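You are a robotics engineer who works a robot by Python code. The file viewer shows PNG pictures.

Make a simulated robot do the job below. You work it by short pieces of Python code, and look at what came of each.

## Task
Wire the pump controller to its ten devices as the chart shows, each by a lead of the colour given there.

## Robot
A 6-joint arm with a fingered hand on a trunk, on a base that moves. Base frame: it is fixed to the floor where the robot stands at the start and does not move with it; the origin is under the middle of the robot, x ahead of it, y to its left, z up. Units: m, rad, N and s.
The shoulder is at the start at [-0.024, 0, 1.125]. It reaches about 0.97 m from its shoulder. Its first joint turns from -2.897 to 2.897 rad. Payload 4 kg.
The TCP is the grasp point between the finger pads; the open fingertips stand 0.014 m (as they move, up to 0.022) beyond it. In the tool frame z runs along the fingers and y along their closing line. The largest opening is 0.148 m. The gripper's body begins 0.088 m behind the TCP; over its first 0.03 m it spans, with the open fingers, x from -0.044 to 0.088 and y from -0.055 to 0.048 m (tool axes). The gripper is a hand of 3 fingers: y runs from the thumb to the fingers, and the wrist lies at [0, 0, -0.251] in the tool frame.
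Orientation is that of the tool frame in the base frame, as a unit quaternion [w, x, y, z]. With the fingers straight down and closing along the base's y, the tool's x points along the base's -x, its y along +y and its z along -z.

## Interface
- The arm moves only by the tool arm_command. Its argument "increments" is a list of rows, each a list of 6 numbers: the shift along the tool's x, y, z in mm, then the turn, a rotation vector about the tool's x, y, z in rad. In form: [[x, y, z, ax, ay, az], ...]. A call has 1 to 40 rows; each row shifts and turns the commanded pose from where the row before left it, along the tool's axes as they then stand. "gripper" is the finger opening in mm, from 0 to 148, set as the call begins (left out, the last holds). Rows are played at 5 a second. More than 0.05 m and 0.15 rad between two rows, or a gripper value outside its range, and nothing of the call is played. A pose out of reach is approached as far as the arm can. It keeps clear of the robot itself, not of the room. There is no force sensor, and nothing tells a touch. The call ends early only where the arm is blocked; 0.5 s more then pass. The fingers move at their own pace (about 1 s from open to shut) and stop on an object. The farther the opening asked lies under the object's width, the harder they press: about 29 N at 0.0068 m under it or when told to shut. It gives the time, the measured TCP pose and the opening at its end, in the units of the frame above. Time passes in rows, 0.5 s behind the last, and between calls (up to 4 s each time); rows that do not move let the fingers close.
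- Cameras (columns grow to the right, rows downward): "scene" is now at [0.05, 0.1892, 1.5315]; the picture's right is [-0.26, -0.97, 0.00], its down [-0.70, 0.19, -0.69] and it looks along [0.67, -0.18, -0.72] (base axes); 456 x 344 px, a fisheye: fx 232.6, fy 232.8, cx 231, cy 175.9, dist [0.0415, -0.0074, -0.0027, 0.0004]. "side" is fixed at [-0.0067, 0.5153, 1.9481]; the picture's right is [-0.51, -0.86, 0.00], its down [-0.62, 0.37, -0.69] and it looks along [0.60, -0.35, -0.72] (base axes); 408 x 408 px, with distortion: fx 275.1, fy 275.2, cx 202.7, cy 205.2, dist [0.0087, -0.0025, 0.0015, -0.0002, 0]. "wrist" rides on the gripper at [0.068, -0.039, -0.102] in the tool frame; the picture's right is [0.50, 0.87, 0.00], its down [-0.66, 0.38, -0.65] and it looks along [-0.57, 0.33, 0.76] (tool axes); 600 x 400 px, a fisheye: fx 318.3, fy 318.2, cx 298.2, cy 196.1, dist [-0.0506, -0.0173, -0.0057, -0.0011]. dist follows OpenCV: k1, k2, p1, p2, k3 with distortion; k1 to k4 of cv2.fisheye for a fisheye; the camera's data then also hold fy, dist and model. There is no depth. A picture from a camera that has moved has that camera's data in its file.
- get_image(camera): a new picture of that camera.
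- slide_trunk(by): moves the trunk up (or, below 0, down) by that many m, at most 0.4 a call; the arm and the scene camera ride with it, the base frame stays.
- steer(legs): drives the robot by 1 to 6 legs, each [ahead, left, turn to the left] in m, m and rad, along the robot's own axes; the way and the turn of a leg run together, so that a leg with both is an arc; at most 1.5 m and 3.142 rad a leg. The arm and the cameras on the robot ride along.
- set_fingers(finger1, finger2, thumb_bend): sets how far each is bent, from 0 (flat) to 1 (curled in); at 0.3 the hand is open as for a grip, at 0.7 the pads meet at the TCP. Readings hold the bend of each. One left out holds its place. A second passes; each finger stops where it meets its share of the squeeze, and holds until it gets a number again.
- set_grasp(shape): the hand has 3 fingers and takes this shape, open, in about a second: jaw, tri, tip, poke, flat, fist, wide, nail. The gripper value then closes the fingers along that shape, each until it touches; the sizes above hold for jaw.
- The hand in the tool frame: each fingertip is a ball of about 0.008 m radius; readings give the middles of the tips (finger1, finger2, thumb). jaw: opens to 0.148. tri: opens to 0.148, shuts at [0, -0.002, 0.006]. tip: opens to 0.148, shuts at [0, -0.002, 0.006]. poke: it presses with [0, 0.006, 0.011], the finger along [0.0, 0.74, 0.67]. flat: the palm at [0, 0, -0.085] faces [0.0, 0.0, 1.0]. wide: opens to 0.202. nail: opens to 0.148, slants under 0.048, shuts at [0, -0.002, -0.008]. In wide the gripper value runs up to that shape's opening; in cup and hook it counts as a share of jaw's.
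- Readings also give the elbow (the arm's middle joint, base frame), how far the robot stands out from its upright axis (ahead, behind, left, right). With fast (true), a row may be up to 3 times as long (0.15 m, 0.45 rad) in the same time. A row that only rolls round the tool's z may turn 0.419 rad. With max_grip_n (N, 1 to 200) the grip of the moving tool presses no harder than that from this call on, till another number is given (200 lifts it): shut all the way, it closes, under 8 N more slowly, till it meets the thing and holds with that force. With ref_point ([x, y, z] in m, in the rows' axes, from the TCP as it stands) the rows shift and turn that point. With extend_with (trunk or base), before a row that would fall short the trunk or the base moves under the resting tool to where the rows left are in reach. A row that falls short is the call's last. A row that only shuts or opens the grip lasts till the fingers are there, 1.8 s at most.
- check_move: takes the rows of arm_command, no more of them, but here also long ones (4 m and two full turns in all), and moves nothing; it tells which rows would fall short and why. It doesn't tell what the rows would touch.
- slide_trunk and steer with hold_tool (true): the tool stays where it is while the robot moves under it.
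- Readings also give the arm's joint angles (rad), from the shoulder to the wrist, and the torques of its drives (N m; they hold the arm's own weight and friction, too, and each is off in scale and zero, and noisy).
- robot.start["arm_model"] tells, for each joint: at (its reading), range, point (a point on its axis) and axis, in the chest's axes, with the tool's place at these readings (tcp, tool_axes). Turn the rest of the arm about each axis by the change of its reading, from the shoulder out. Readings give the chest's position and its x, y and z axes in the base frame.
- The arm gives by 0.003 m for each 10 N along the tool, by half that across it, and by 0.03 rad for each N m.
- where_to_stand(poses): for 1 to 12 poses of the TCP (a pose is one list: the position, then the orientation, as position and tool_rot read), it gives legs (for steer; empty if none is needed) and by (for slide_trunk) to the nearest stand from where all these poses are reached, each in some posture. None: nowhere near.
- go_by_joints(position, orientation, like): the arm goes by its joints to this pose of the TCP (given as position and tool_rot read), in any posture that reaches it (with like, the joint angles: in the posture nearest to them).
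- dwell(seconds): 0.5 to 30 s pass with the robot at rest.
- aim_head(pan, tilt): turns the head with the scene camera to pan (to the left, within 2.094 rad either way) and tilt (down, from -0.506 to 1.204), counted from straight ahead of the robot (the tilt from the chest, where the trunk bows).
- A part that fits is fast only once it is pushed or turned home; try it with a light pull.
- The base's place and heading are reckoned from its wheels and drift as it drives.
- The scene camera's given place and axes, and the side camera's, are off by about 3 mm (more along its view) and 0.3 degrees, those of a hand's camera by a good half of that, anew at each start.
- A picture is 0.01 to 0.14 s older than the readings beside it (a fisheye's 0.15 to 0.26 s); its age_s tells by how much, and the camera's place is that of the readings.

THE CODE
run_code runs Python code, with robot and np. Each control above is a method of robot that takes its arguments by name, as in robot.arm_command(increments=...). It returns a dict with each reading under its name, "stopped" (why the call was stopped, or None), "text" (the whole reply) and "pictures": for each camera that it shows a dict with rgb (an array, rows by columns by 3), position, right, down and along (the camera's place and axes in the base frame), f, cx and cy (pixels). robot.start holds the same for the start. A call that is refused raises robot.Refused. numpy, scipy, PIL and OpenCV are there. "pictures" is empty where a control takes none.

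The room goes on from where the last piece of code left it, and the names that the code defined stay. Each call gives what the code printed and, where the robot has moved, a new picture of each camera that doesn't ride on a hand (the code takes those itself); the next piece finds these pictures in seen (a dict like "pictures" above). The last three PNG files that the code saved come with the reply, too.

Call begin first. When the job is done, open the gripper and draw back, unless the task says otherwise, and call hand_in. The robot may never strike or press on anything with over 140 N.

Request:
begin()

```text
The code runs in /workdir/runs/start0.
time_s: 0.0
position: [0.2825, -0.1995, 1.4076]
tool_rot: [0.0, -0.001, 1.0, 0.0]
finger_gap: 0.1479
shape: jaw
bend: [0.3, 0.3, 0.3]
fingertips: [[0.071, 0.0411, 0.0058], [-0.0712, 0.0414, 0.0062], [0.0001, -0.0819, 0.006]]
joint angles: [0.703, -0.056, 0.0, 1.15, 0.093, 1.944, -2.236]
joint torques: [0.62, -8.67, -0.85, -8.24, -0.07, 0.05, 0.06]
elbow: [0.036, -0.0124, 1.4942]
trunk travel left (down, up): [-0.275, 0.042]
robot x, y, heading: [-0.0013, -0.0048, 0.002]
stands out: [0.365, 0.278, 0.352, 0.29]
chest position: [-0.0552, -0.0003, 1.1293]
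chest axes: [[0.9912, 0.0, -0.1322], [0.0, 1.0, 0.0], [0.1322, 0.0, 0.9912]]
head pan, tilt: [-0.262, 0.805]
at 0 s; pictures: scene, side
```

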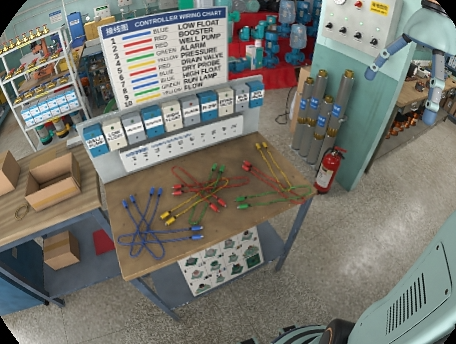

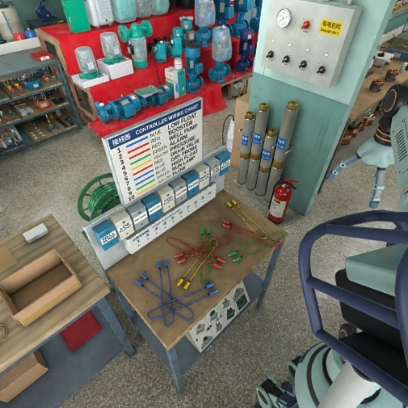

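```python
import os, cv2
from PIL import Image
print(os.getcwd(), os.listdir('.'))
s=robot.start
for k,v in s.items():
    if k!='pictures': print(k, ':', v)
for c,p in s['pictures'].items():
    print(c, {k:(v if k!='rgb' else v.shape) for k,v in p.items()})
def save(rgb,name,scale=1,crop=None):
    im=Image.fromarray(np.asarray(rgb).astype(np.uint8))
    if crop: im=im.crop(crop)
    if scale!=1: im=im.resize((int(im.width*scale),int(im.height*scale)),Image.LANCZOS)
    im.save(name)
save(s['pictures']['scene']['rgb'],'a.png',4,(60,0,330,290))
save(s['pictures']['side']['rgb'],'b.png',4,(70,80,300,370))
r=robot.get_image(camera='wrist')
print(r.keys())
p=r['pictures']['wrist']
print({k:(v if k!='rgb' else v.shape) for k,v in p.items()})
save(p['rgb'],'c.png',2)
```

```text
/workdir/runs/start0 ['now.json', '.link', '.new', '.mark', '.shown', 'printed.txt', 'pics']
stopped : None
text : time_s: 0.0
position: [0.2825, -0.1995, 1.4076]
tool_rot: [0.0, -0.001, 1.0, 0.0]
finger_gap: 0.1479
shape: jaw
bend: [0.3, 0.3, 0.3]
fingertips: [[0.071, 0.0411, 0.0058], [-0.0712, 0.0414, 0.0062], [0.0001, -0.0819, 0.006]]
joint angles: [0.703, -0.056, 0.0, 1.15, 0.093, 1.944, -2.236]
joint torques: [0.62, -8.67, -0.85, -8.24, -0.07, 0.05, 0.06]
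elbow: [0.036, -0.0124, 1.4942]
trunk travel left (down, up): [-0.275, 0.042]
robot x, y, heading: [-0.0013, -0.0048, 0.002]
stands out: [0.365, 0.278, 0.352, 0.29]
chest position: [-0.0552, -0.0003, 1.1293]
chest axes: [[0.9912, 0.0, -0.1322], [0.0, 1.0, 0.0], [0.1322, 0.0, 0.9912]]
head pan, tilt: [-0.262, 0.805]
time_s : 0.0
position : [0.2825, -0.1995, 1.4076]
tool_rot : [0.0, -0.001, 1.0, 0.0]
finger_gap : 0.1479
shape : jaw
bend : [0.3, 0.3, 0.3]
fingertips : [[0.071, 0.0411, 0.0058], [-0.0712, 0.0414, 0.0062], [0.0001, -0.0819, 0.006]]
joint angles : [0.703, -0.056, 0.0, 1.15, 0.093, 1.944, -2.236]
joint torques : [0.62, -8.67, -0.85, -8.24, -0.07, 0.05, 0.06]
elbow : [0.036, -0.0124, 1.4942]
trunk travel left (down, up) : [-0.275, 0.042]
robot x, y, heading : [-0.0013, -0.0048, 0.002]
stands out : [0.365, 0.278, 0.352, 0.29]
chest position : [-0.0552, -0.0003, 1.1293]
chest axes : [[0.9912, 0.0, -0.1322], [0.0, 1.0, 0.0], [0.1322, 0.0, 0.9912]]
head pan, tilt : [-0.262, 0.805]
arm_model : {'at': [0.70389, -0.05515, 0.0, 1.14947, 0.09215, 1.9443, -2.23646], 'range': [[-2.86234, 2.86234], [-1.46608, 2.05949], [0.0, 0.0], [0.03491, 2.56563], [-2.86234, 2.86234], [-2.00713, 2.00713], [-3.00197, 3.00197]], 'point': [[0.03, 0.0, -0.1675], [0.03, 0.0, 0.0], [0.0253, 0.004, 0.1121], [0.0432, -0.0112, 0.3759], [0.1048, -0.0635, 0.4604], [0.264, -0.1987, 0.5682], [0.2733, -0.1987, 0.4988]], 'axis': [[0.0, 0.0, -1.0], [0.6472, 0.7623, 0.0], [0.0, 0.0, 0.0], [0.6472, 0.7623, 0.0], [0.6774, -0.5751, 0.4586], [0.6123, 0.7864, 0.0817], [0.1323, 0.0, -0.9912]], 'slides': [False, False, False, False, False, False, False], 'tcp': [0.2972, -0.1987, 0.3197], 'tool_axes': [[-0.9912, 0.0001, -0.1323], [0.0001, 1.0, 0.0], [0.1323, 0.0, -0.9912]]}
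scene {'position': array([0.05  , 0.1892, 1.5315]), 'right': array([-0.2584, -0.966 ,  0.    ]), 'down': array([-0.6959,  0.1862, -0.6936]), 'along': array([ 0.67  , -0.1792, -0.7204]), 'f': 232.6, 'cx': 231.0, 'cy': 175.9, 'fy': 232.8, 'dist': array([ 0.0415, -0.0074, -0.0027,  0.0004]), 'model': 'fisheye', 'age_s': 0.228, 'rgb': (344, 456, 3)}
wrist {'position': array([ 0.2142, -0.2376,  1.5095]), 'right': array([-5.004e-01,  8.658e-01,  2.000e-04]), 'down': array([0.654 , 0.3779, 0.6553]), 'along': array([ 0.5673,  0.328 , -0.7554]), 'f': 318.3, 'cx': 298.2, 'cy': 196.1, 'fy': 318.2, 'dist': array([-0.0506, -0.0173, -0.0057, -0.0011]), 'model': 'fisheye', 'age_s': 0.213, 'rgb': (400, 600, 3)}
side {'position': array([-0.0067,  0.5153,  1.9481]), 'right': array([-0.5114, -0.8594,  0.    ]), 'down': array([-0.619 ,  0.3683, -0.6937]), 'along': array([ 0.5961, -0.3547, -0.7203]), 'f': 275.1, 'cx': 202.7, 'cy': 205.2, 'fy': 275.2, 'dist': array([ 0.0087, -0.0025,  0.0015, -0.0002,  0.    ]), 'model': 'radial', 'age_s': 0.081, 'rgb': (408, 408, 3)}
dict_keys(['stopped', 'text', 'taken', 'pictures'])
{'position': array([ 0.2142, -0.2376,  1.5095]), 'right': array([-5.004e-01,  8.658e-01,  2.000e-04]), 'down': array([0.654 , 0.3779, 0.6553]), 'along': array([ 0.5673,  0.328 , -0.7554]), 'f': 318.3, 'cx': 298.2, 'cy': 196.1, 'fy': 318.2, 'dist': array([-0.0506, -0.0173, -0.0057, -0.0011]), 'model': 'fisheye', 'age_s': 0.213, 'rgb': (400, 600, 3)}
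at 0 s; pictures: a.png, b.png, c.png
```

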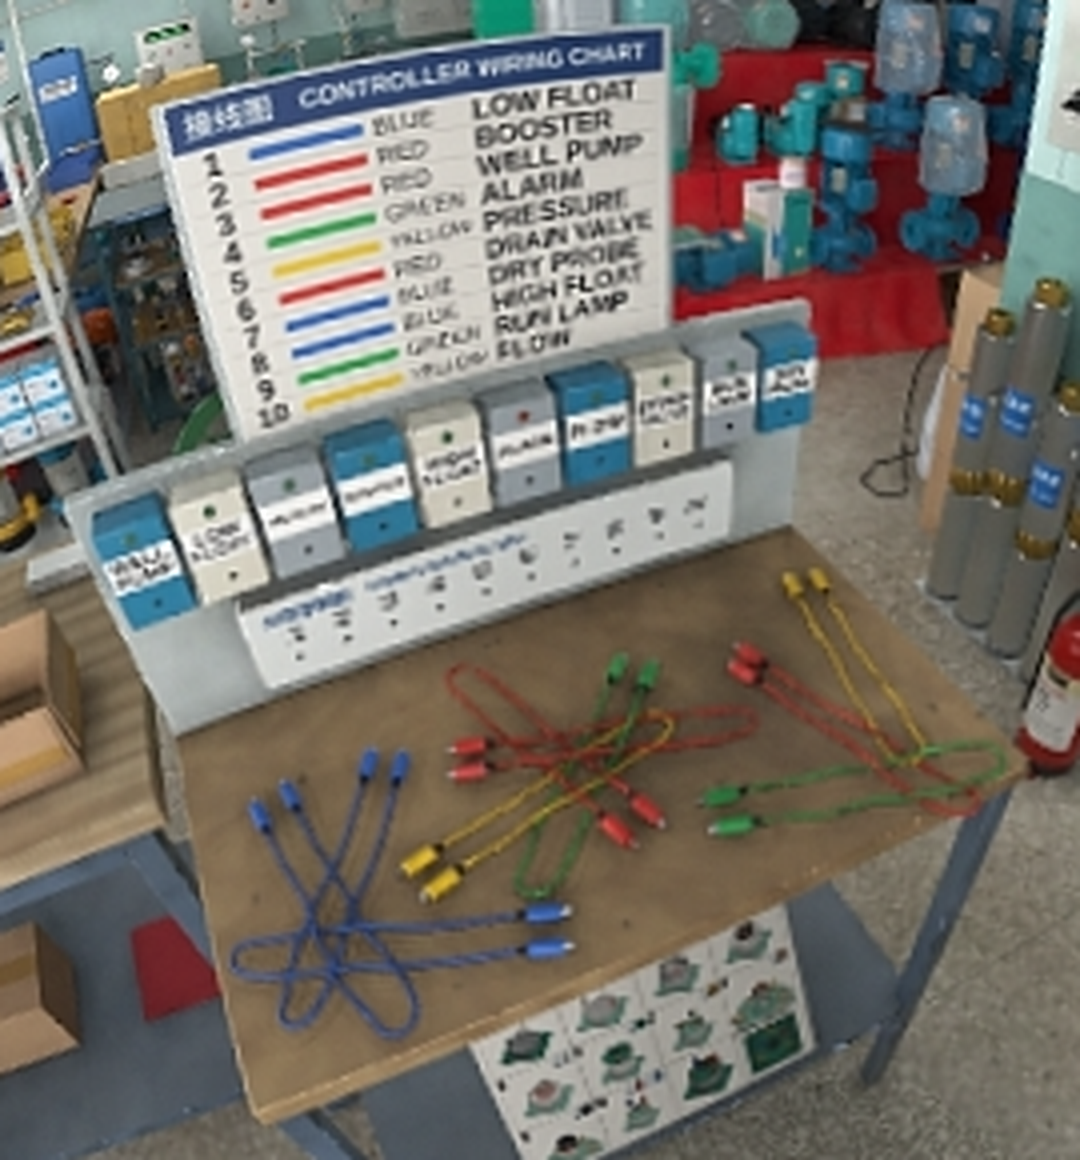

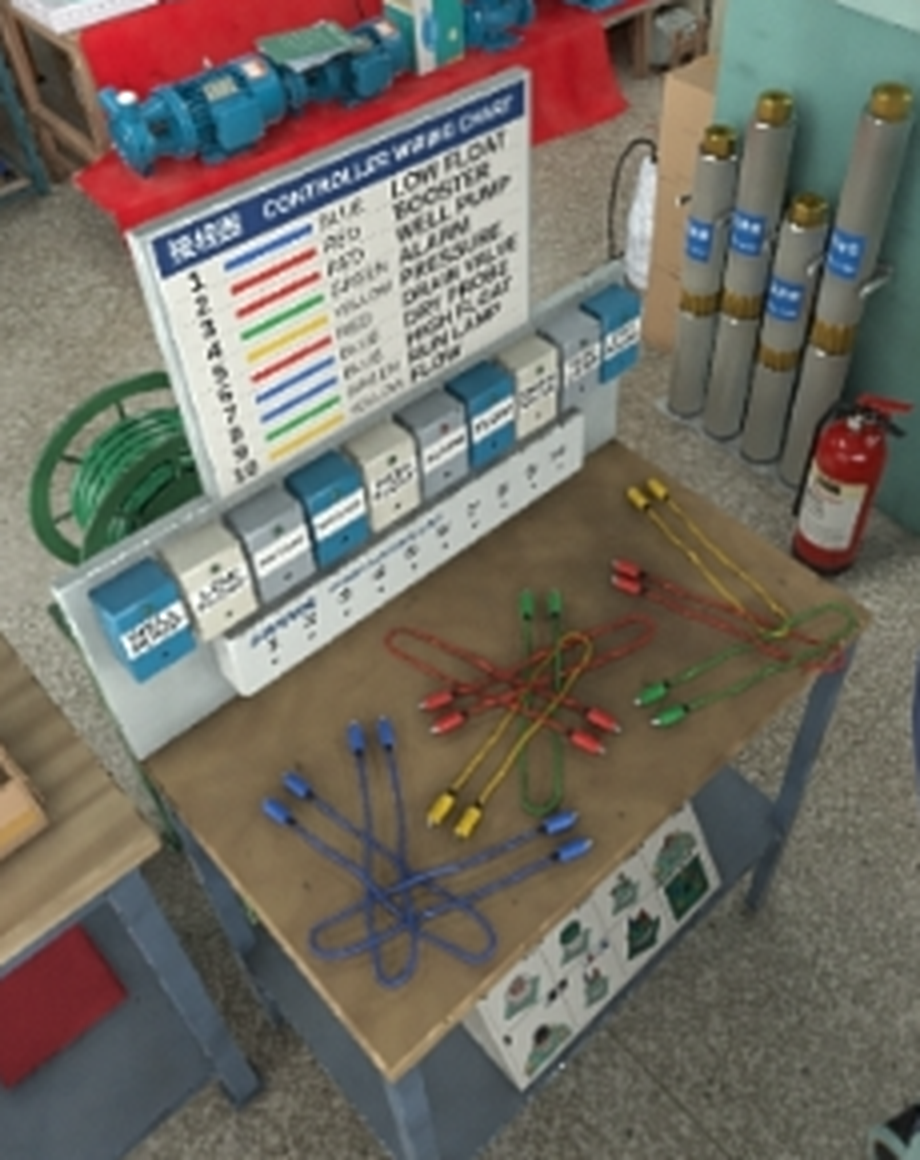

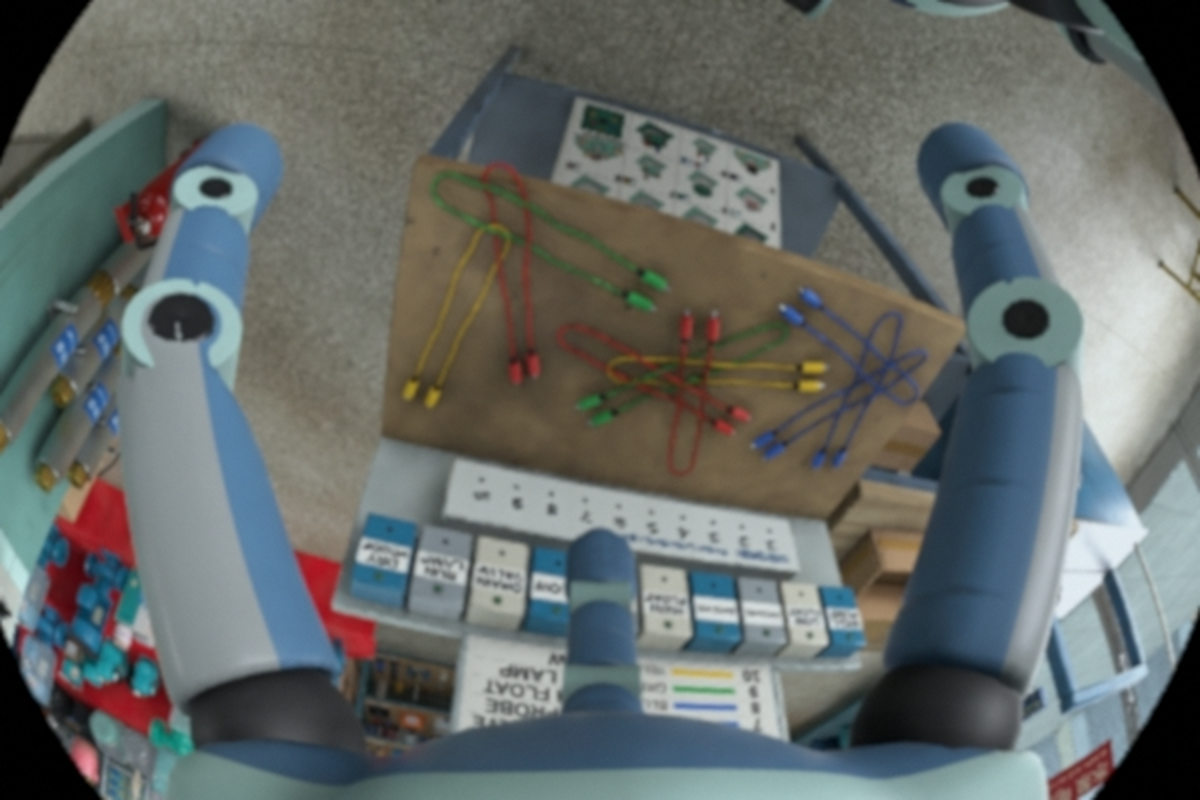

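```python
lib = r'''
import numpy as np, cv2, os, pickle
from PIL import Image, ImageDraw
from scipy.spatial.transform import Rotation as Rot
np.set_printoptions(precision=4, suppress=True, linewidth=150)
def save(rgb,name,scale=1,crop=None):
    im=Image.fromarray(np.asarray(rgb).astype(np.uint8))
    if crop: im=im.crop(tuple(int(c) for c in crop))
    if scale!=1: im=im.resize((int(im.width*scale),int(im.height*scale)),Image.BICUBIC)
    im.save(name)
def camK(p):
    return np.array([[p['f'],0,p['cx']],[0,p.get('fy',p['f']),p['cy']],[0,0,1.]])
def camR(p):
    R=np.array([p['right'],p['down'],p['along']],float).T
    u,s,vt=np.linalg.svd(R); return u@vt
def proj(p,X):
    X=np.asarray(X,float); sh=X.shape[:-1]; X=X.reshape(-1,3)
    Xc=(X-p['position'])@camR(p)
    d=np.asarray(p['dist'],float)
    if p['model']=='fisheye':
        r=np.hypot(Xc[:,0],Xc[:,1]); th=np.arctan2(r,Xc[:,2])
        td=th*(1+d[0]*th**2+d[1]*th**4+d[2]*th**6+d[3]*th**8)
        td=np.where(th>1.4,10,td)
        s=td/np.maximum(r,1e-12); x=Xc[:,0]*s; y=Xc[:,1]*s
    else:
        a=Xc[:,0]/Xc[:,2]; b=Xc[:,1]/Xc[:,2]; r2=a*a+b*b
        k=1+d[0]*r2+d[1]*r2**2+d[4]*r2**3
        x=a*k+2*d[2]*a*b+d[3]*(r2+2*a*a); y=b*k+d[2]*(r2+2*b*b)+2*d[3]*a*b
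    return np.stack([p['f']*x+p['cx'],p['fy']*y+p['cy']],-1).reshape(sh+(2,))
def ray(p,uv):
    uv=np.asarray(uv,float); sh=uv.shape[:-1]; uv=uv.reshape(-1,2)
    d=np.asarray(p['dist'],float)
    if p['model']=='fisheye':
        x=(uv[:,0]-p['cx'])/p['f']; y=(uv[:,1]-p['cy'])/p['fy']; td=np.hypot(x,y); th=td.copy()
        for i in range(20):
            f=th*(1+d[0]*th**2+d[1]*th**4+d[2]*th**6+d[3]*th**8)-td
            th=th-f/(1+3*d[0]*th**2+5*d[1]*th**4+7*d[2]*th**6+9*d[3]*th**8)
        s=np.sin(th)/np.maximum(td,1e-12); v=np.stack([x*s,y*s,np.cos(th)],-1)
    else:
        n=cv2.undistortPoints(uv.reshape(-1,1,2),camK(p),d).reshape(-1,2)
        v=np.c_[n,np.ones(len(n))]; v/=np.linalg.norm(v,axis=1)[:,None]
    return (v@camR(p).T).reshape(sh+(3,))
def tri(obs):
    A=np.zeros((3,3)); b=np.zeros(3)
    for p,uv in obs:
        r=ray(p,uv); M=np.eye(3)-np.outer(r,r); A+=M; b+=M@p['position']
    X=np.linalg.solve(A,b)
    return X,[float(np.linalg.norm(proj(p,X)-np.asarray(uv))) for p,uv in obs]
def onplane(p,uv,P0,n):
    r=ray(p,uv); n=np.asarray(n,float); t=((np.asarray(P0)-p['position'])@n)/(r@n)
    return p['position']+r*np.asarray(t)[...,None]
def onz(p,uv,z): return onplane(p,uv,[0,0,z],[0,0,1])
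def q2R(q): return Rot.from_quat([q[1],q[2],q[3],q[0]]).as_matrix()
def R2q(R):
    q=Rot.from_matrix(R).as_quat(); return [float(q[3]),float(q[0]),float(q[1]),float(q[2])]
def unit(v): v=np.asarray(v,float); return v/np.linalg.norm(v)
def ortho(p,O,U,V,nu,nv,res):
    # picture of the plane O+U*i*res+V*j*res
    i,j=np.meshgrid(np.arange(nu),np.arange(nv))
    X=np.asarray(O)+i[...,None]*res*np.asarray(U)+j[...,None]*res*np.asarray(V)
    uv=proj(p,X).astype(np.float32)
    return cv2.remap(np.ascontiguousarray(p['rgb']),uv[...,0],uv[...,1],cv2.INTER_CUBIC)
'''
open('lib.py','w').write(lib); exec(lib)
S0=s['pictures']['scene']; D0=s['pictures']['side']; W0=s['pictures']['wrist']
def A(u,v): return (S0,((u+.5)/4+60-.5,(v+.5)/4-.5))
def B(u,v): return (D0,((u+.5)/4+70-.5,(v+.5)/4+80-.5))
def C(u,v): return (W0,((u+.5)/2-.5,(v+.5)/2-.5))
for n,o in dict(
 nearleft=[A(258,1112),B(388,1070),C(965,322)],
 nearright=[A(1030,765),B(872,615),C(417,156)],
 farleft=[A(178,737),B(142,762),C(825,518)],
 farright=[A(792,526),B(617,440),C(383,436)],
 c1=[A(300,657),B(275,660),C(769,531)],
 c10=[A(699,525),B(561,470),C(483,480)],
 d1=[A(158,603),B(165,655)],
 d2=[A(234,575),B(229,614)],
 d4=[A(384,526),B(346,539)],
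 d8=[A(666,443),B(541,418),C(500,553)],
 d10=[A(789,412),C(389,529)],
 bluep=[A(548,912),B(560,822),C(791,315)],
 yelp=[A(793,585),B(638,496),C(433,397)],
 ).items(): print(n,*tri(o))
```

```text
nearleft [0.3425 0.459  0.8382] [1.9015299136690174, 1.8323152978755899, 4.118829283137212]
nearright [ 0.5169 -0.2977  0.8416] [0.9788187838240295, 0.25303559939052644, 2.035472873516238]
farleft [0.7732 0.5592 0.85  ] [0.9513642451195705, 0.9352654420507295, 2.2509118955267806]
farright [ 0.9418 -0.1905  0.8577] [0.5523208124414679, 0.29447936590211193, 0.37838506377157016]
c1 [0.7644 0.391  0.9355] [0.4253836529863526, 0.6791503271282402, 1.3708146147465279]
c10 [ 0.8618 -0.0446  0.9378] [0.44435206304267566, 0.16156819722119783, 0.42332277139463814]
d1 [0.7415 0.4959 1.0518] [0.12595171957204176, 0.116507063948561]
d2 [0.7585 0.4231 1.052 ] [0.2300154872843989, 0.20542840110782096]
d4 [0.7887 0.2791 1.0539] [0.2792895625606726, 0.2371270846141059]
d8 [ 0.8556 -0.0084  1.0508] [0.7144689095028213, 0.3844805196103748, 0.5430560724140663]
d10 [ 0.8902 -0.1514  1.0506] [0.27201906818803334, 0.45585734204161926]
bluep [0.4702 0.1958 0.8575] [0.7383652515310088, 0.2670462286378064, 1.3658109657140325]
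yelp [ 0.8265 -0.149   0.8607] [0.4489067666966729, 0.4860543359945167, 1.029222915970159]
at 0 s; pictures: none, as the robot has not moved
```

```python
import time
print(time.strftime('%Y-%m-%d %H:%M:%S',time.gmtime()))
th=np.radians(12.6); F=np.array([np.cos(th),np.sin(th),0]); L=np.array([-np.sin(th),np.cos(th),0])
O=np.array([0.775,0.56,0.857])+0.02*F+0.03*L
ims=[ortho(p,O,-L,-F,850,520,0.001) for p in (S0,W0)]
save(np.vstack(ims),'a.png',1.3)
for shape in ['jaw','tip','nail']:
    r=robot.set_grasp(shape=shape)
    for g in [60,40,30,20,10,0]:
        r=robot.arm_command(increments=[[0]*6]*2,gripper=g)
        print(shape,g,r['finger_gap'],r['bend'],r['fingertips'],r['time_s'])
    if shape!='jaw':
        r=robot.arm_command(increments=[[0]*6]*2,gripper=20)
        save(robot.get_image(camera='wrist')['pictures']['wrist']['rgb'],shape+'.png',1.5)
print(r.keys(), r['pictures'].keys())
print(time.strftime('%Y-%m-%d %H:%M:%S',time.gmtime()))
```

```text
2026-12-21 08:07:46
jaw 60 0.0577 [0.54, 0.54, 0.54] [[0.0317, 0.0177, 0.0061], [-0.0322, 0.0178, 0.0059], [-0.0001, -0.0382, 0.0057]] 3.4
jaw 40 0.039 [0.6, 0.6, 0.59] [[0.0241, 0.015, 0.0055], [-0.0231, 0.0142, 0.0056], [0.0, -0.0286, 0.0051]] 4.7
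jaw 30 0.0308 [0.62, 0.62, 0.61] [[0.0185, 0.0106, 0.0062], [-0.0194, 0.0118, 0.0056], [-0.0005, -0.0233, 0.0058]] 5.5
jaw 20 0.0189 [0.65, 0.65, 0.65] [[0.0146, 0.0089, 0.0056], [-0.0147, 0.0099, 0.0065], [0.0002, -0.0179, 0.0062]] 6.7
jaw 10 0.0094 [0.68, 0.68, 0.67] [[0.0101, 0.0064, 0.0065], [-0.0101, 0.0065, 0.0065], [-0.0003, -0.0132, 0.0057]] 7.7
jaw 0 0.0001 [0.71, 0.71, 0.7] [[0.005, 0.0027, 0.0061], [-0.0051, 0.0036, 0.0064], [-0.0006, -0.0051, 0.0048]] 8.7
tip 60 0.0594 [0.54, 0.54, 0.54] [[0.032, 0.0188, 0.0054], [-0.033, 0.0189, 0.0057], [-0.0003, -0.0376, 0.0059]] 12.1
tip 40 0.0381 [0.63, 0.63, 0.6] [[0.0193, 0.0121, 0.0048], [-0.0204, 0.0112, 0.0047], [-0.0005, -0.0242, 0.0037]] 13.0
tip 30 0.0309 [0.62, 0.62, 0.61] [[0.0192, 0.0112, 0.0062], [-0.0187, 0.0115, 0.0052], [-0.0007, -0.0224, 0.0054]] 14.2
tip 20 0.0187 [0.65, 0.65, 0.65] [[0.0152, 0.0067, 0.0056], [-0.015, 0.0086, 0.0061], [0.0001, -0.0168, 0.006]] 15.5
tip 10 0.0095 [0.68, 0.68, 0.67] [[0.0097, 0.0065, 0.0062], [-0.0097, 0.0056, 0.0062], [0.0004, -0.0127, 0.0055]] 16.8
tip 0 0.0 [0.71, 0.71, 0.71] [[0.0055, 0.0026, 0.005], [-0.0052, 0.0035, 0.0064], [0.0, -0.0048, 0.0049]] 17.9
nail 60 0.0582 [0.56, 0.56, 0.46] [[0.0323, 0.018, -0.0005], [-0.0325, 0.0181, -0.0012], [0.0004, -0.038, -0.0014]] 22.5
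nail 40 0.0387 [0.64, 0.64, 0.52] [[0.0249, 0.0141, -0.0076], [-0.0237, 0.0139, -0.0077], [-0.0002, -0.0281, -0.0082]] 24.1
nail 30 0.0267 [0.69, 0.69, 0.55] [[0.0174, 0.0093, -0.0096], [-0.018, 0.0102, -0.0088], [0.0003, -0.0218, -0.0074]] 25.1
nail 20 0.0191 [0.71, 0.71, 0.58] [[0.0141, 0.007, -0.008], [-0.015, 0.0084, -0.0083], [0.0007, -0.0182, -0.0082]] 26.3
nail 10 0.01 [0.73, 0.73, 0.61] [[0.0092, 0.0055, -0.0085], [-0.0102, 0.0054, -0.0083], [-0.0002, -0.0122, -0.0087]] 27.5
nail 0 0.0 [0.75, 0.75, 0.65] [[0.005, 0.0026, -0.0077], [-0.0049, 0.0036, -0.0087], [-0.0004, -0.0062, -0.0081]] 28.6
dict_keys(['stopped', 'text', 'time_s', 'position', 'tool_rot', 'finger_gap', 'shape', 'bend', 'fingertips', 'joint angles', 'joint torques', 'elbow', "joints allow a turn about the tool's z of", 'trunk travel left (down, up)', 'robot x, y, heading', 'stands out', 'chest position', 'chest axes', 'head pan, tilt', 'pictures']) dict_keys([])
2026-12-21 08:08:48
at 30 s; pictures: scene, side, a.png, tip.png, nail.png
```

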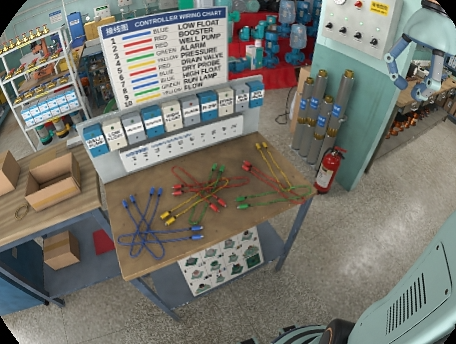

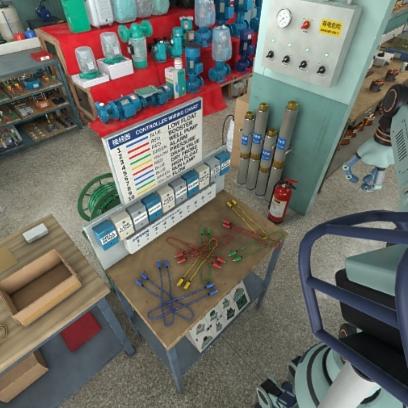

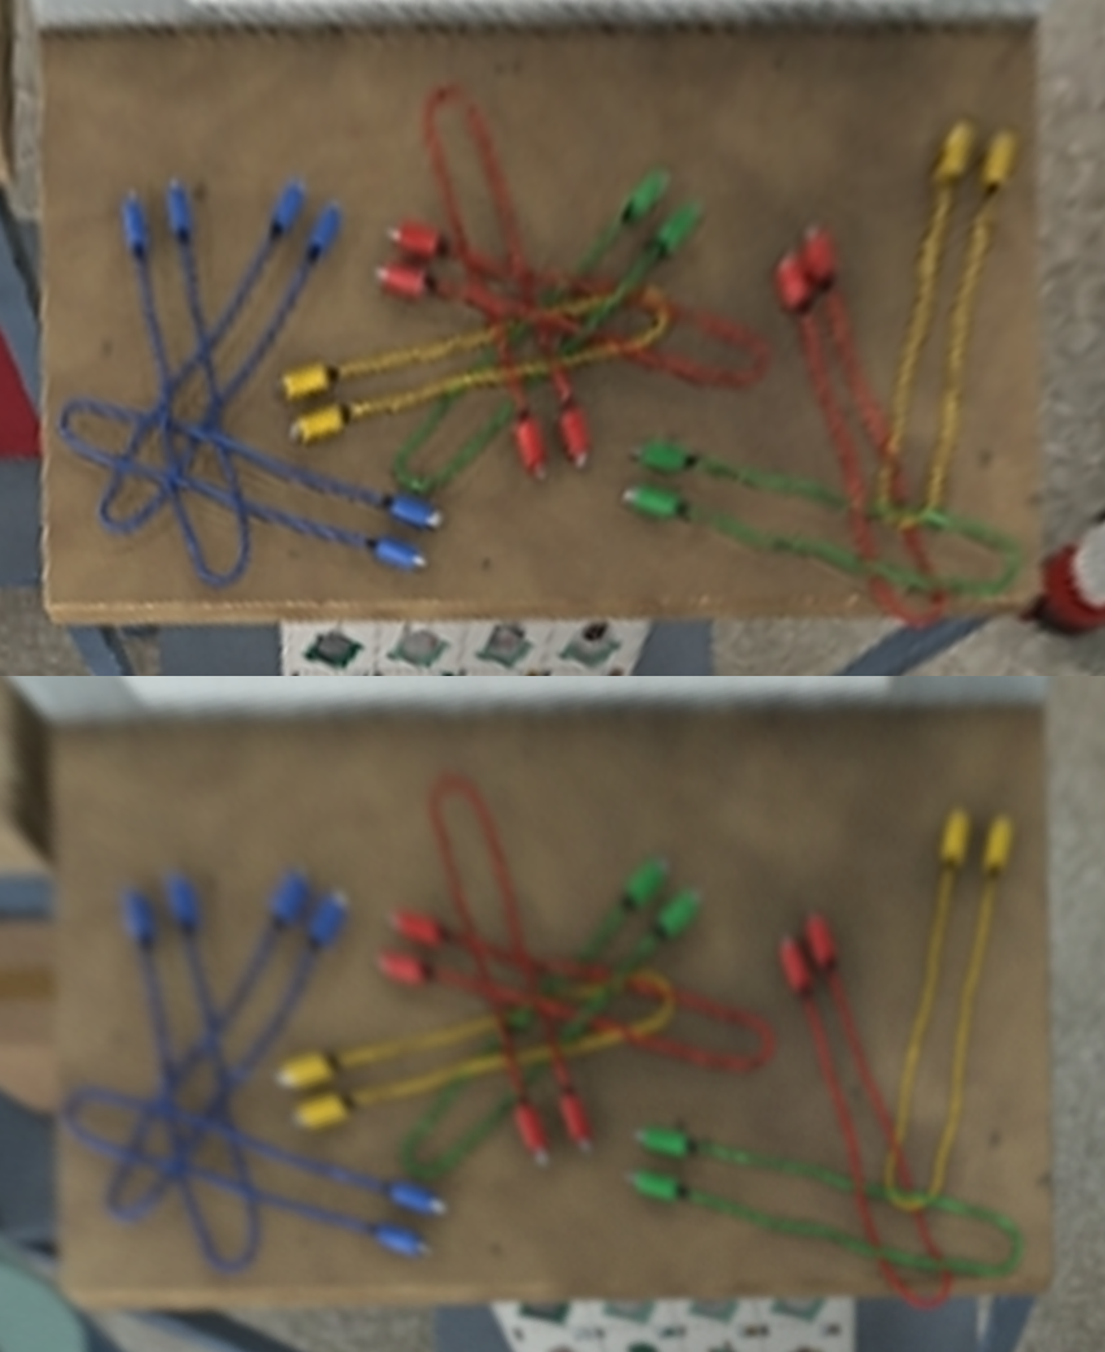

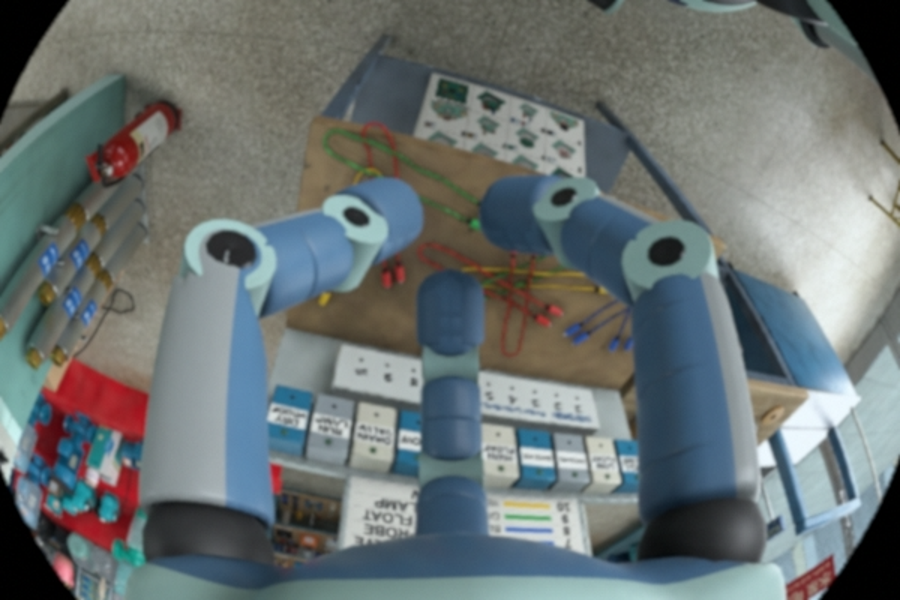

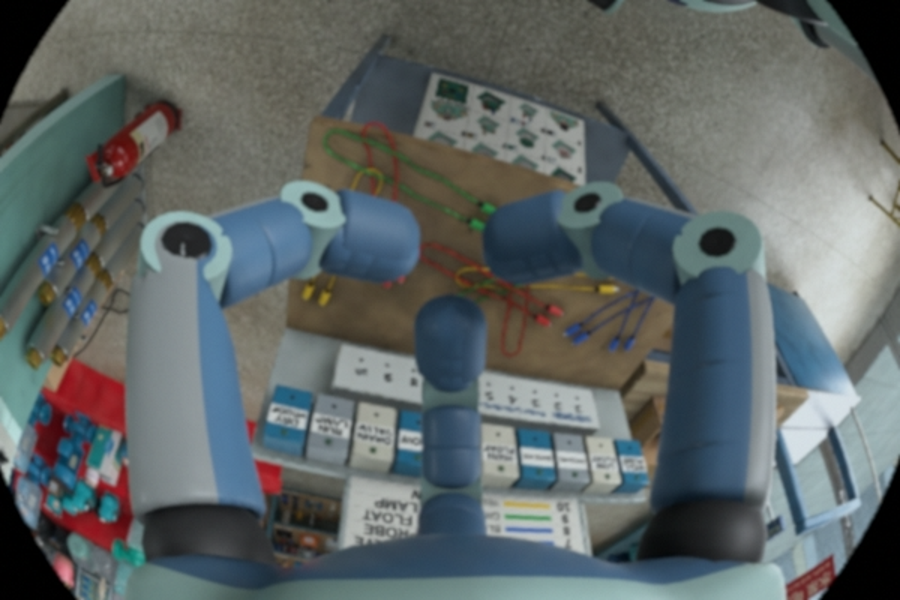

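```python
lib2 = r'''
ST={}
def upd(r):
    if 'position' in r: ST['r']=r
    if r.get('stopped'): print('STOPPED:',r['stopped'])
    return r
def pose():
    r=ST['r']; return np.array(r['position'],float), q2R(r['tool_rot'])
def rows_between(p0,R0,p1,R1,step=0.03,astep=0.12,ref=None):
    rv=Rot.from_matrix(R0.T@R1).as_rotvec()
    n=max(1,int(np.ceil(max(np.linalg.norm(p1-p0)/step,np.linalg.norm(rv)/astep)-1e-9)))
    rows=[];pp,RR=p0,R0
    for i in range(1,n+1):
        R=R0@Rot.from_rotvec(rv*i/n).as_matrix(); p=p0+(p1-p0)*i/n
        rows.append([float(x) for x in list(RR.T@(p-pp)*1000)+list(Rot.from_matrix(RR.T@R).as_rotvec())]); pp,RR=p,R
    return rows
def path_rows(wps,step=0.03,astep=0.12):
    p0,R0=pose(); rows=[]
    for w in wps:
        p1=np.asarray(w[0],float); R1=R0 if w[1] is None else w[1]
        rows+=rows_between(p0,R0,p1,R1,w[2] if len(w)>2 else step,astep); p0,R0=p1,R1
    return rows
def play(rows,**kw):
    for i in range(0,len(rows),40):
        r=upd(robot.arm_command(increments=rows[i:i+40],**kw))
        if r.get('stopped'): break
    return r
def goto(p,R=None,step=0.03,astep=0.12,**kw):
    return play(path_rows([(p,R)],step,astep),**kw)
def chk(wps):
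    return robot.check_move(increments=path_rows(wps,10,3.0))['text']
def grip(g,n=1,**kw): return upd(robot.arm_command(increments=[[0]*6]*n,gripper=g,**kw))
PICS=[]
def shot(cam='wrist'):
    p=robot.get_image(camera=cam)['pictures'][cam]; p=dict(p); p['rd']={k:v for k,v in ST['r'].items() if k not in('pictures','text')}; p['cam']=cam
    PICS.append(p); p['id']=len(PICS)-1
    return p
def show():
    r=ST['r']; print({k:r[k] for k in ['time_s','position','tool_rot','finger_gap','bend','fingertips','joint angles','chest position']})
def Rdown(yaw):
    # fingers down, tool -x along heading yaw
    return Rot.from_euler('z',yaw).as_matrix()@np.array([[-1,0,0],[0,1,0],[0,0,-1.]])
AM=robot.start['arm_model']
def fk_chest(q,full=False):
    R=np.eye(3); t=np.zeros(3); pts=[]
    for i in range(7):
        a=np.array(AM['axis'][i]); c=np.array(AM['point'][i]); pts.append(R@c+t)
        if np.linalg.norm(a)<.5: continue
        Ri=Rot.from_rotvec(unit(a)*(q[i]-AM['at'][i])).as_matrix()
        t=R@(c-Ri@c)+t; R=R@Ri
    p=R@np.array(AM['tcp'])+t; Rt=R@np.array(AM['tool_axes']).T
    return (p,Rt,pts) if full else (p,Rt)
def chest(r=None):
    r=r or ST['r']; return np.array(r['chest position']),np.array(r['chest axes']).T
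def fk(q,ch=None):
    c,C=ch or chest(); p,R=fk_chest(q); return c+C@p,C@R
'''
open('lib2.py','w').write(lib2); exec(lib2)
upd(robot.set_grasp(shape='jaw'))
print(ST['r']['text'])
print(fk(ST['r']['joint angles']),pose())
tgt=np.array([0.48,0.12,1.12])
print(chk([(tgt,Rdown(th))]))
```

```text
time_s: 30.7
position: [0.2825, -0.1995, 1.4075]
tool_rot: [0.0, -0.001, 1.0, 0.0]
finger_gap: 0.1398
shape: jaw
bend: [0.31, 0.31, 0.33]
fingertips: [[0.0692, 0.0403, 0.0063], [-0.0696, 0.0405, 0.0062], [-0.0001, -0.079, 0.0055]]
joint angles: [0.703, -0.056, 0.0, 1.15, 0.093, 1.944, -2.236]
joint torques: [0.59, -8.58, -0.75, -8.27, -0.08, 0.07, 0.07]
elbow: [0.036, -0.0124, 1.4942]
trunk travel left (down, up): [-0.275, 0.042]
robot x, y, heading: [-0.0013, -0.0048, 0.002]
stands out: [0.364, 0.278, 0.352, 0.287]
chest position: [-0.0552, -0.0003, 1.1293]
chest axes: [[0.9912, 0.0, -0.1322], [0.0, 1.0, 0.0], [0.1322, 0.0, 0.9912]]
head pan, tilt: [-0.262, 0.805]
(array([ 0.2818, -0.1985,  1.407 ]), array([[-1.    , -0.0007,  0.0011],
       [-0.0007,  1.    ,  0.0004],
       [-0.0011,  0.0003, -1.    ]])) (array([ 0.2825, -0.1995,  1.4075]), array([[-1.   , -0.002,  0.   ],
       [-0.002,  1.   ,  0.   ],
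       [-0.   ,  0.   , -1.   ]]))
every row is in reach
fingertips at the last pose, as now bent (base frame): [[0.404, 0.145, 1.114], [0.54, 0.176, 1.114], [0.498, 0.041, 1.114]]
at 31 s; pictures: scene, side
```

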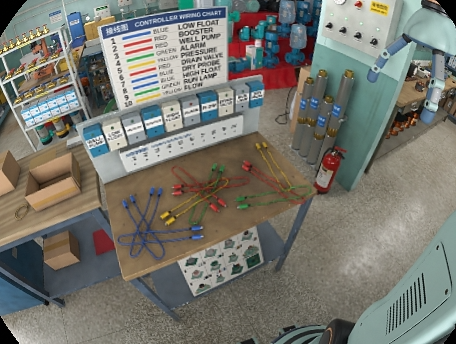

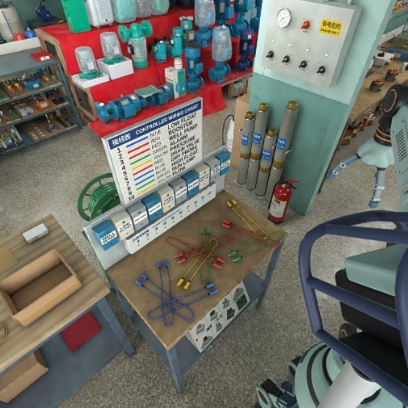

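```python
goto(tgt,Rdown(th)); show()
p1=shot(); save(p1['rgb'],'a.png',2)
goto([0.47,0.17,0.95],Rdown(th)); show()
p2=shot(); save(p2['rgb'],'b.png',2)
```

```text
{'time_s': 34.6, 'position': [0.4805, 0.119, 1.1206], 'tool_rot': [0.0, -0.108, 0.994, 0.0], 'finger_gap': 0.1469, 'bend': [0.3, 0.3, 0.31], 'fingertips': [[0.071, 0.0413, 0.0063], [-0.071, 0.0411, 0.0053], [0.0001, -0.082, 0.0054]], 'joint angles': [-0.25, 0.274, 0.0, 1.52, -0.035, 1.22, -1.529], 'chest position': [-0.0551, -0.0004, 1.1293]}
{'time_s': 36.1, 'position': [0.4707, 0.173, 0.9505], 'tool_rot': [0.0, -0.108, 0.994, 0.0], 'finger_gap': 0.1469, 'bend': [0.3, 0.3, 0.31], 'fingertips': [[0.071, 0.0413, 0.0063], [-0.071, 0.0411, 0.0053], [0.0001, -0.082, 0.0054]], 'joint angles': [-0.344, 0.485, 0.0, 1.716, -0.061, 0.817, -1.407], 'chest position': [-0.0551, -0.0002, 1.1293]}
at 36 s; pictures: scene, side, a.png, b.png
```

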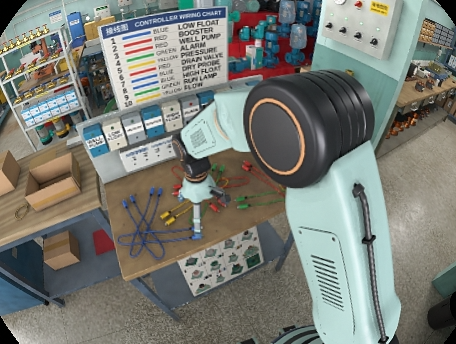

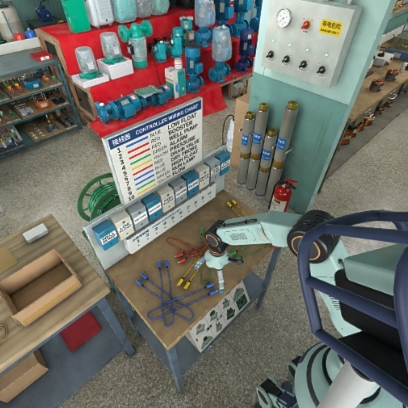

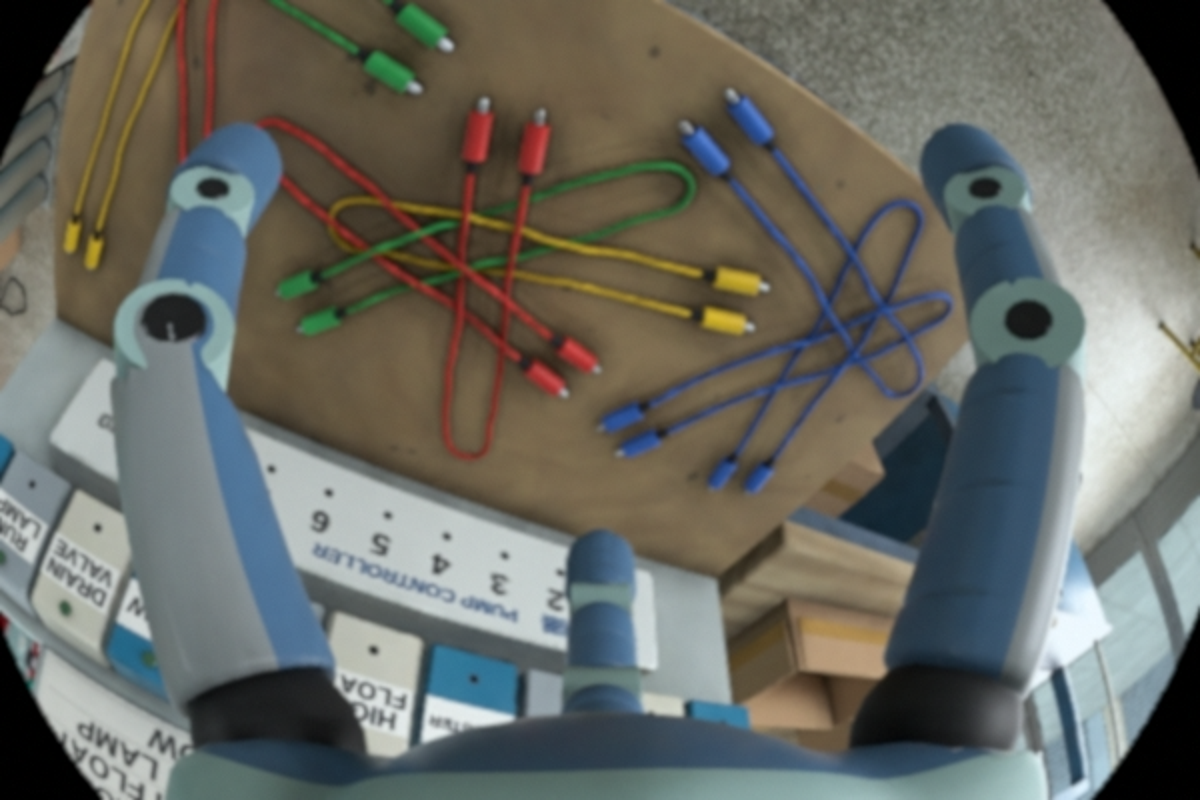

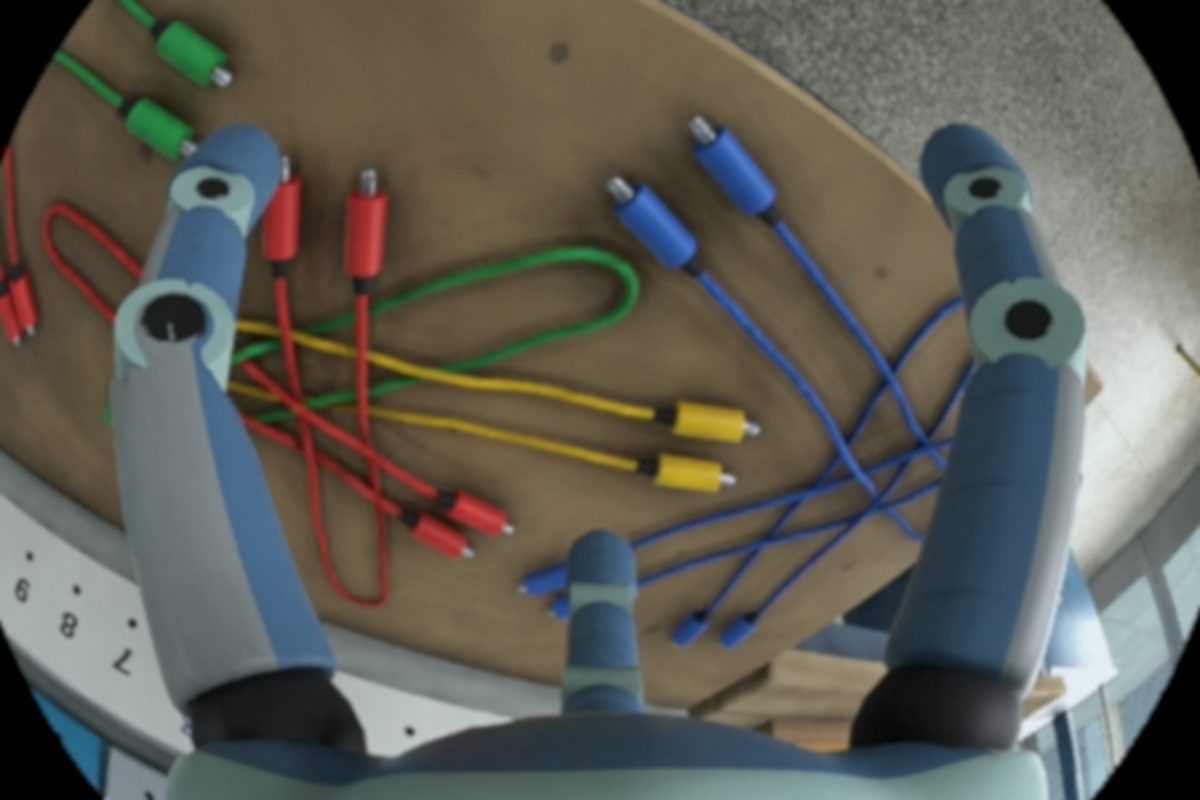

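```python
goto([0.455,0.185,0.90],Rdown(th)); grip(148,2); show()
p3=shot(); save(p3['rgb'],'a.png',2)
goto([0.43,0.12,0.90],Rdown(th)); grip(148,2); show()
p4=shot(); save(p4['rgb'],'b.png',2)
ims=[ortho(p,np.array([0.53,0.27,0.857]),[0,-1,0],[-1,0,0],600,600,0.00025) for p in (p3,p4)]
save(np.hstack(ims),'c.png',1)
```

```text
{'time_s': 37.4, 'position': [0.4567, 0.1854, 0.8994], 'tool_rot': [-0.001, -0.113, 0.994, 0.0], 'finger_gap': 0.1469, 'bend': [0.3, 0.3, 0.31], 'fingertips': [[0.071, 0.0413, 0.0063], [-0.071, 0.0411, 0.0053], [0.0001, -0.082, 0.0054]], 'joint angles': [-0.372, 0.559, 0.0, 1.768, -0.073, 0.695, -1.372], 'chest position': [-0.0552, -0.0003, 1.1293]}
{'time_s': 38.9, 'position': [0.4288, 0.1177, 0.898], 'tool_rot': [-0.001, -0.11, 0.994, 0.0], 'finger_gap': 0.1469, 'bend': [0.3, 0.3, 0.31], 'fingertips': [[0.071, 0.0413, 0.0063], [-0.071, 0.0411, 0.0053], [0.0001, -0.082, 0.0054]], 'joint angles': [-0.26, 0.469, 0.0, 1.946, -0.059, 0.6, -1.484], 'chest position': [-0.0552, -0.0003, 1.1293]}
at 39 s; pictures: scene, side, a.png, b.png, c.png
```

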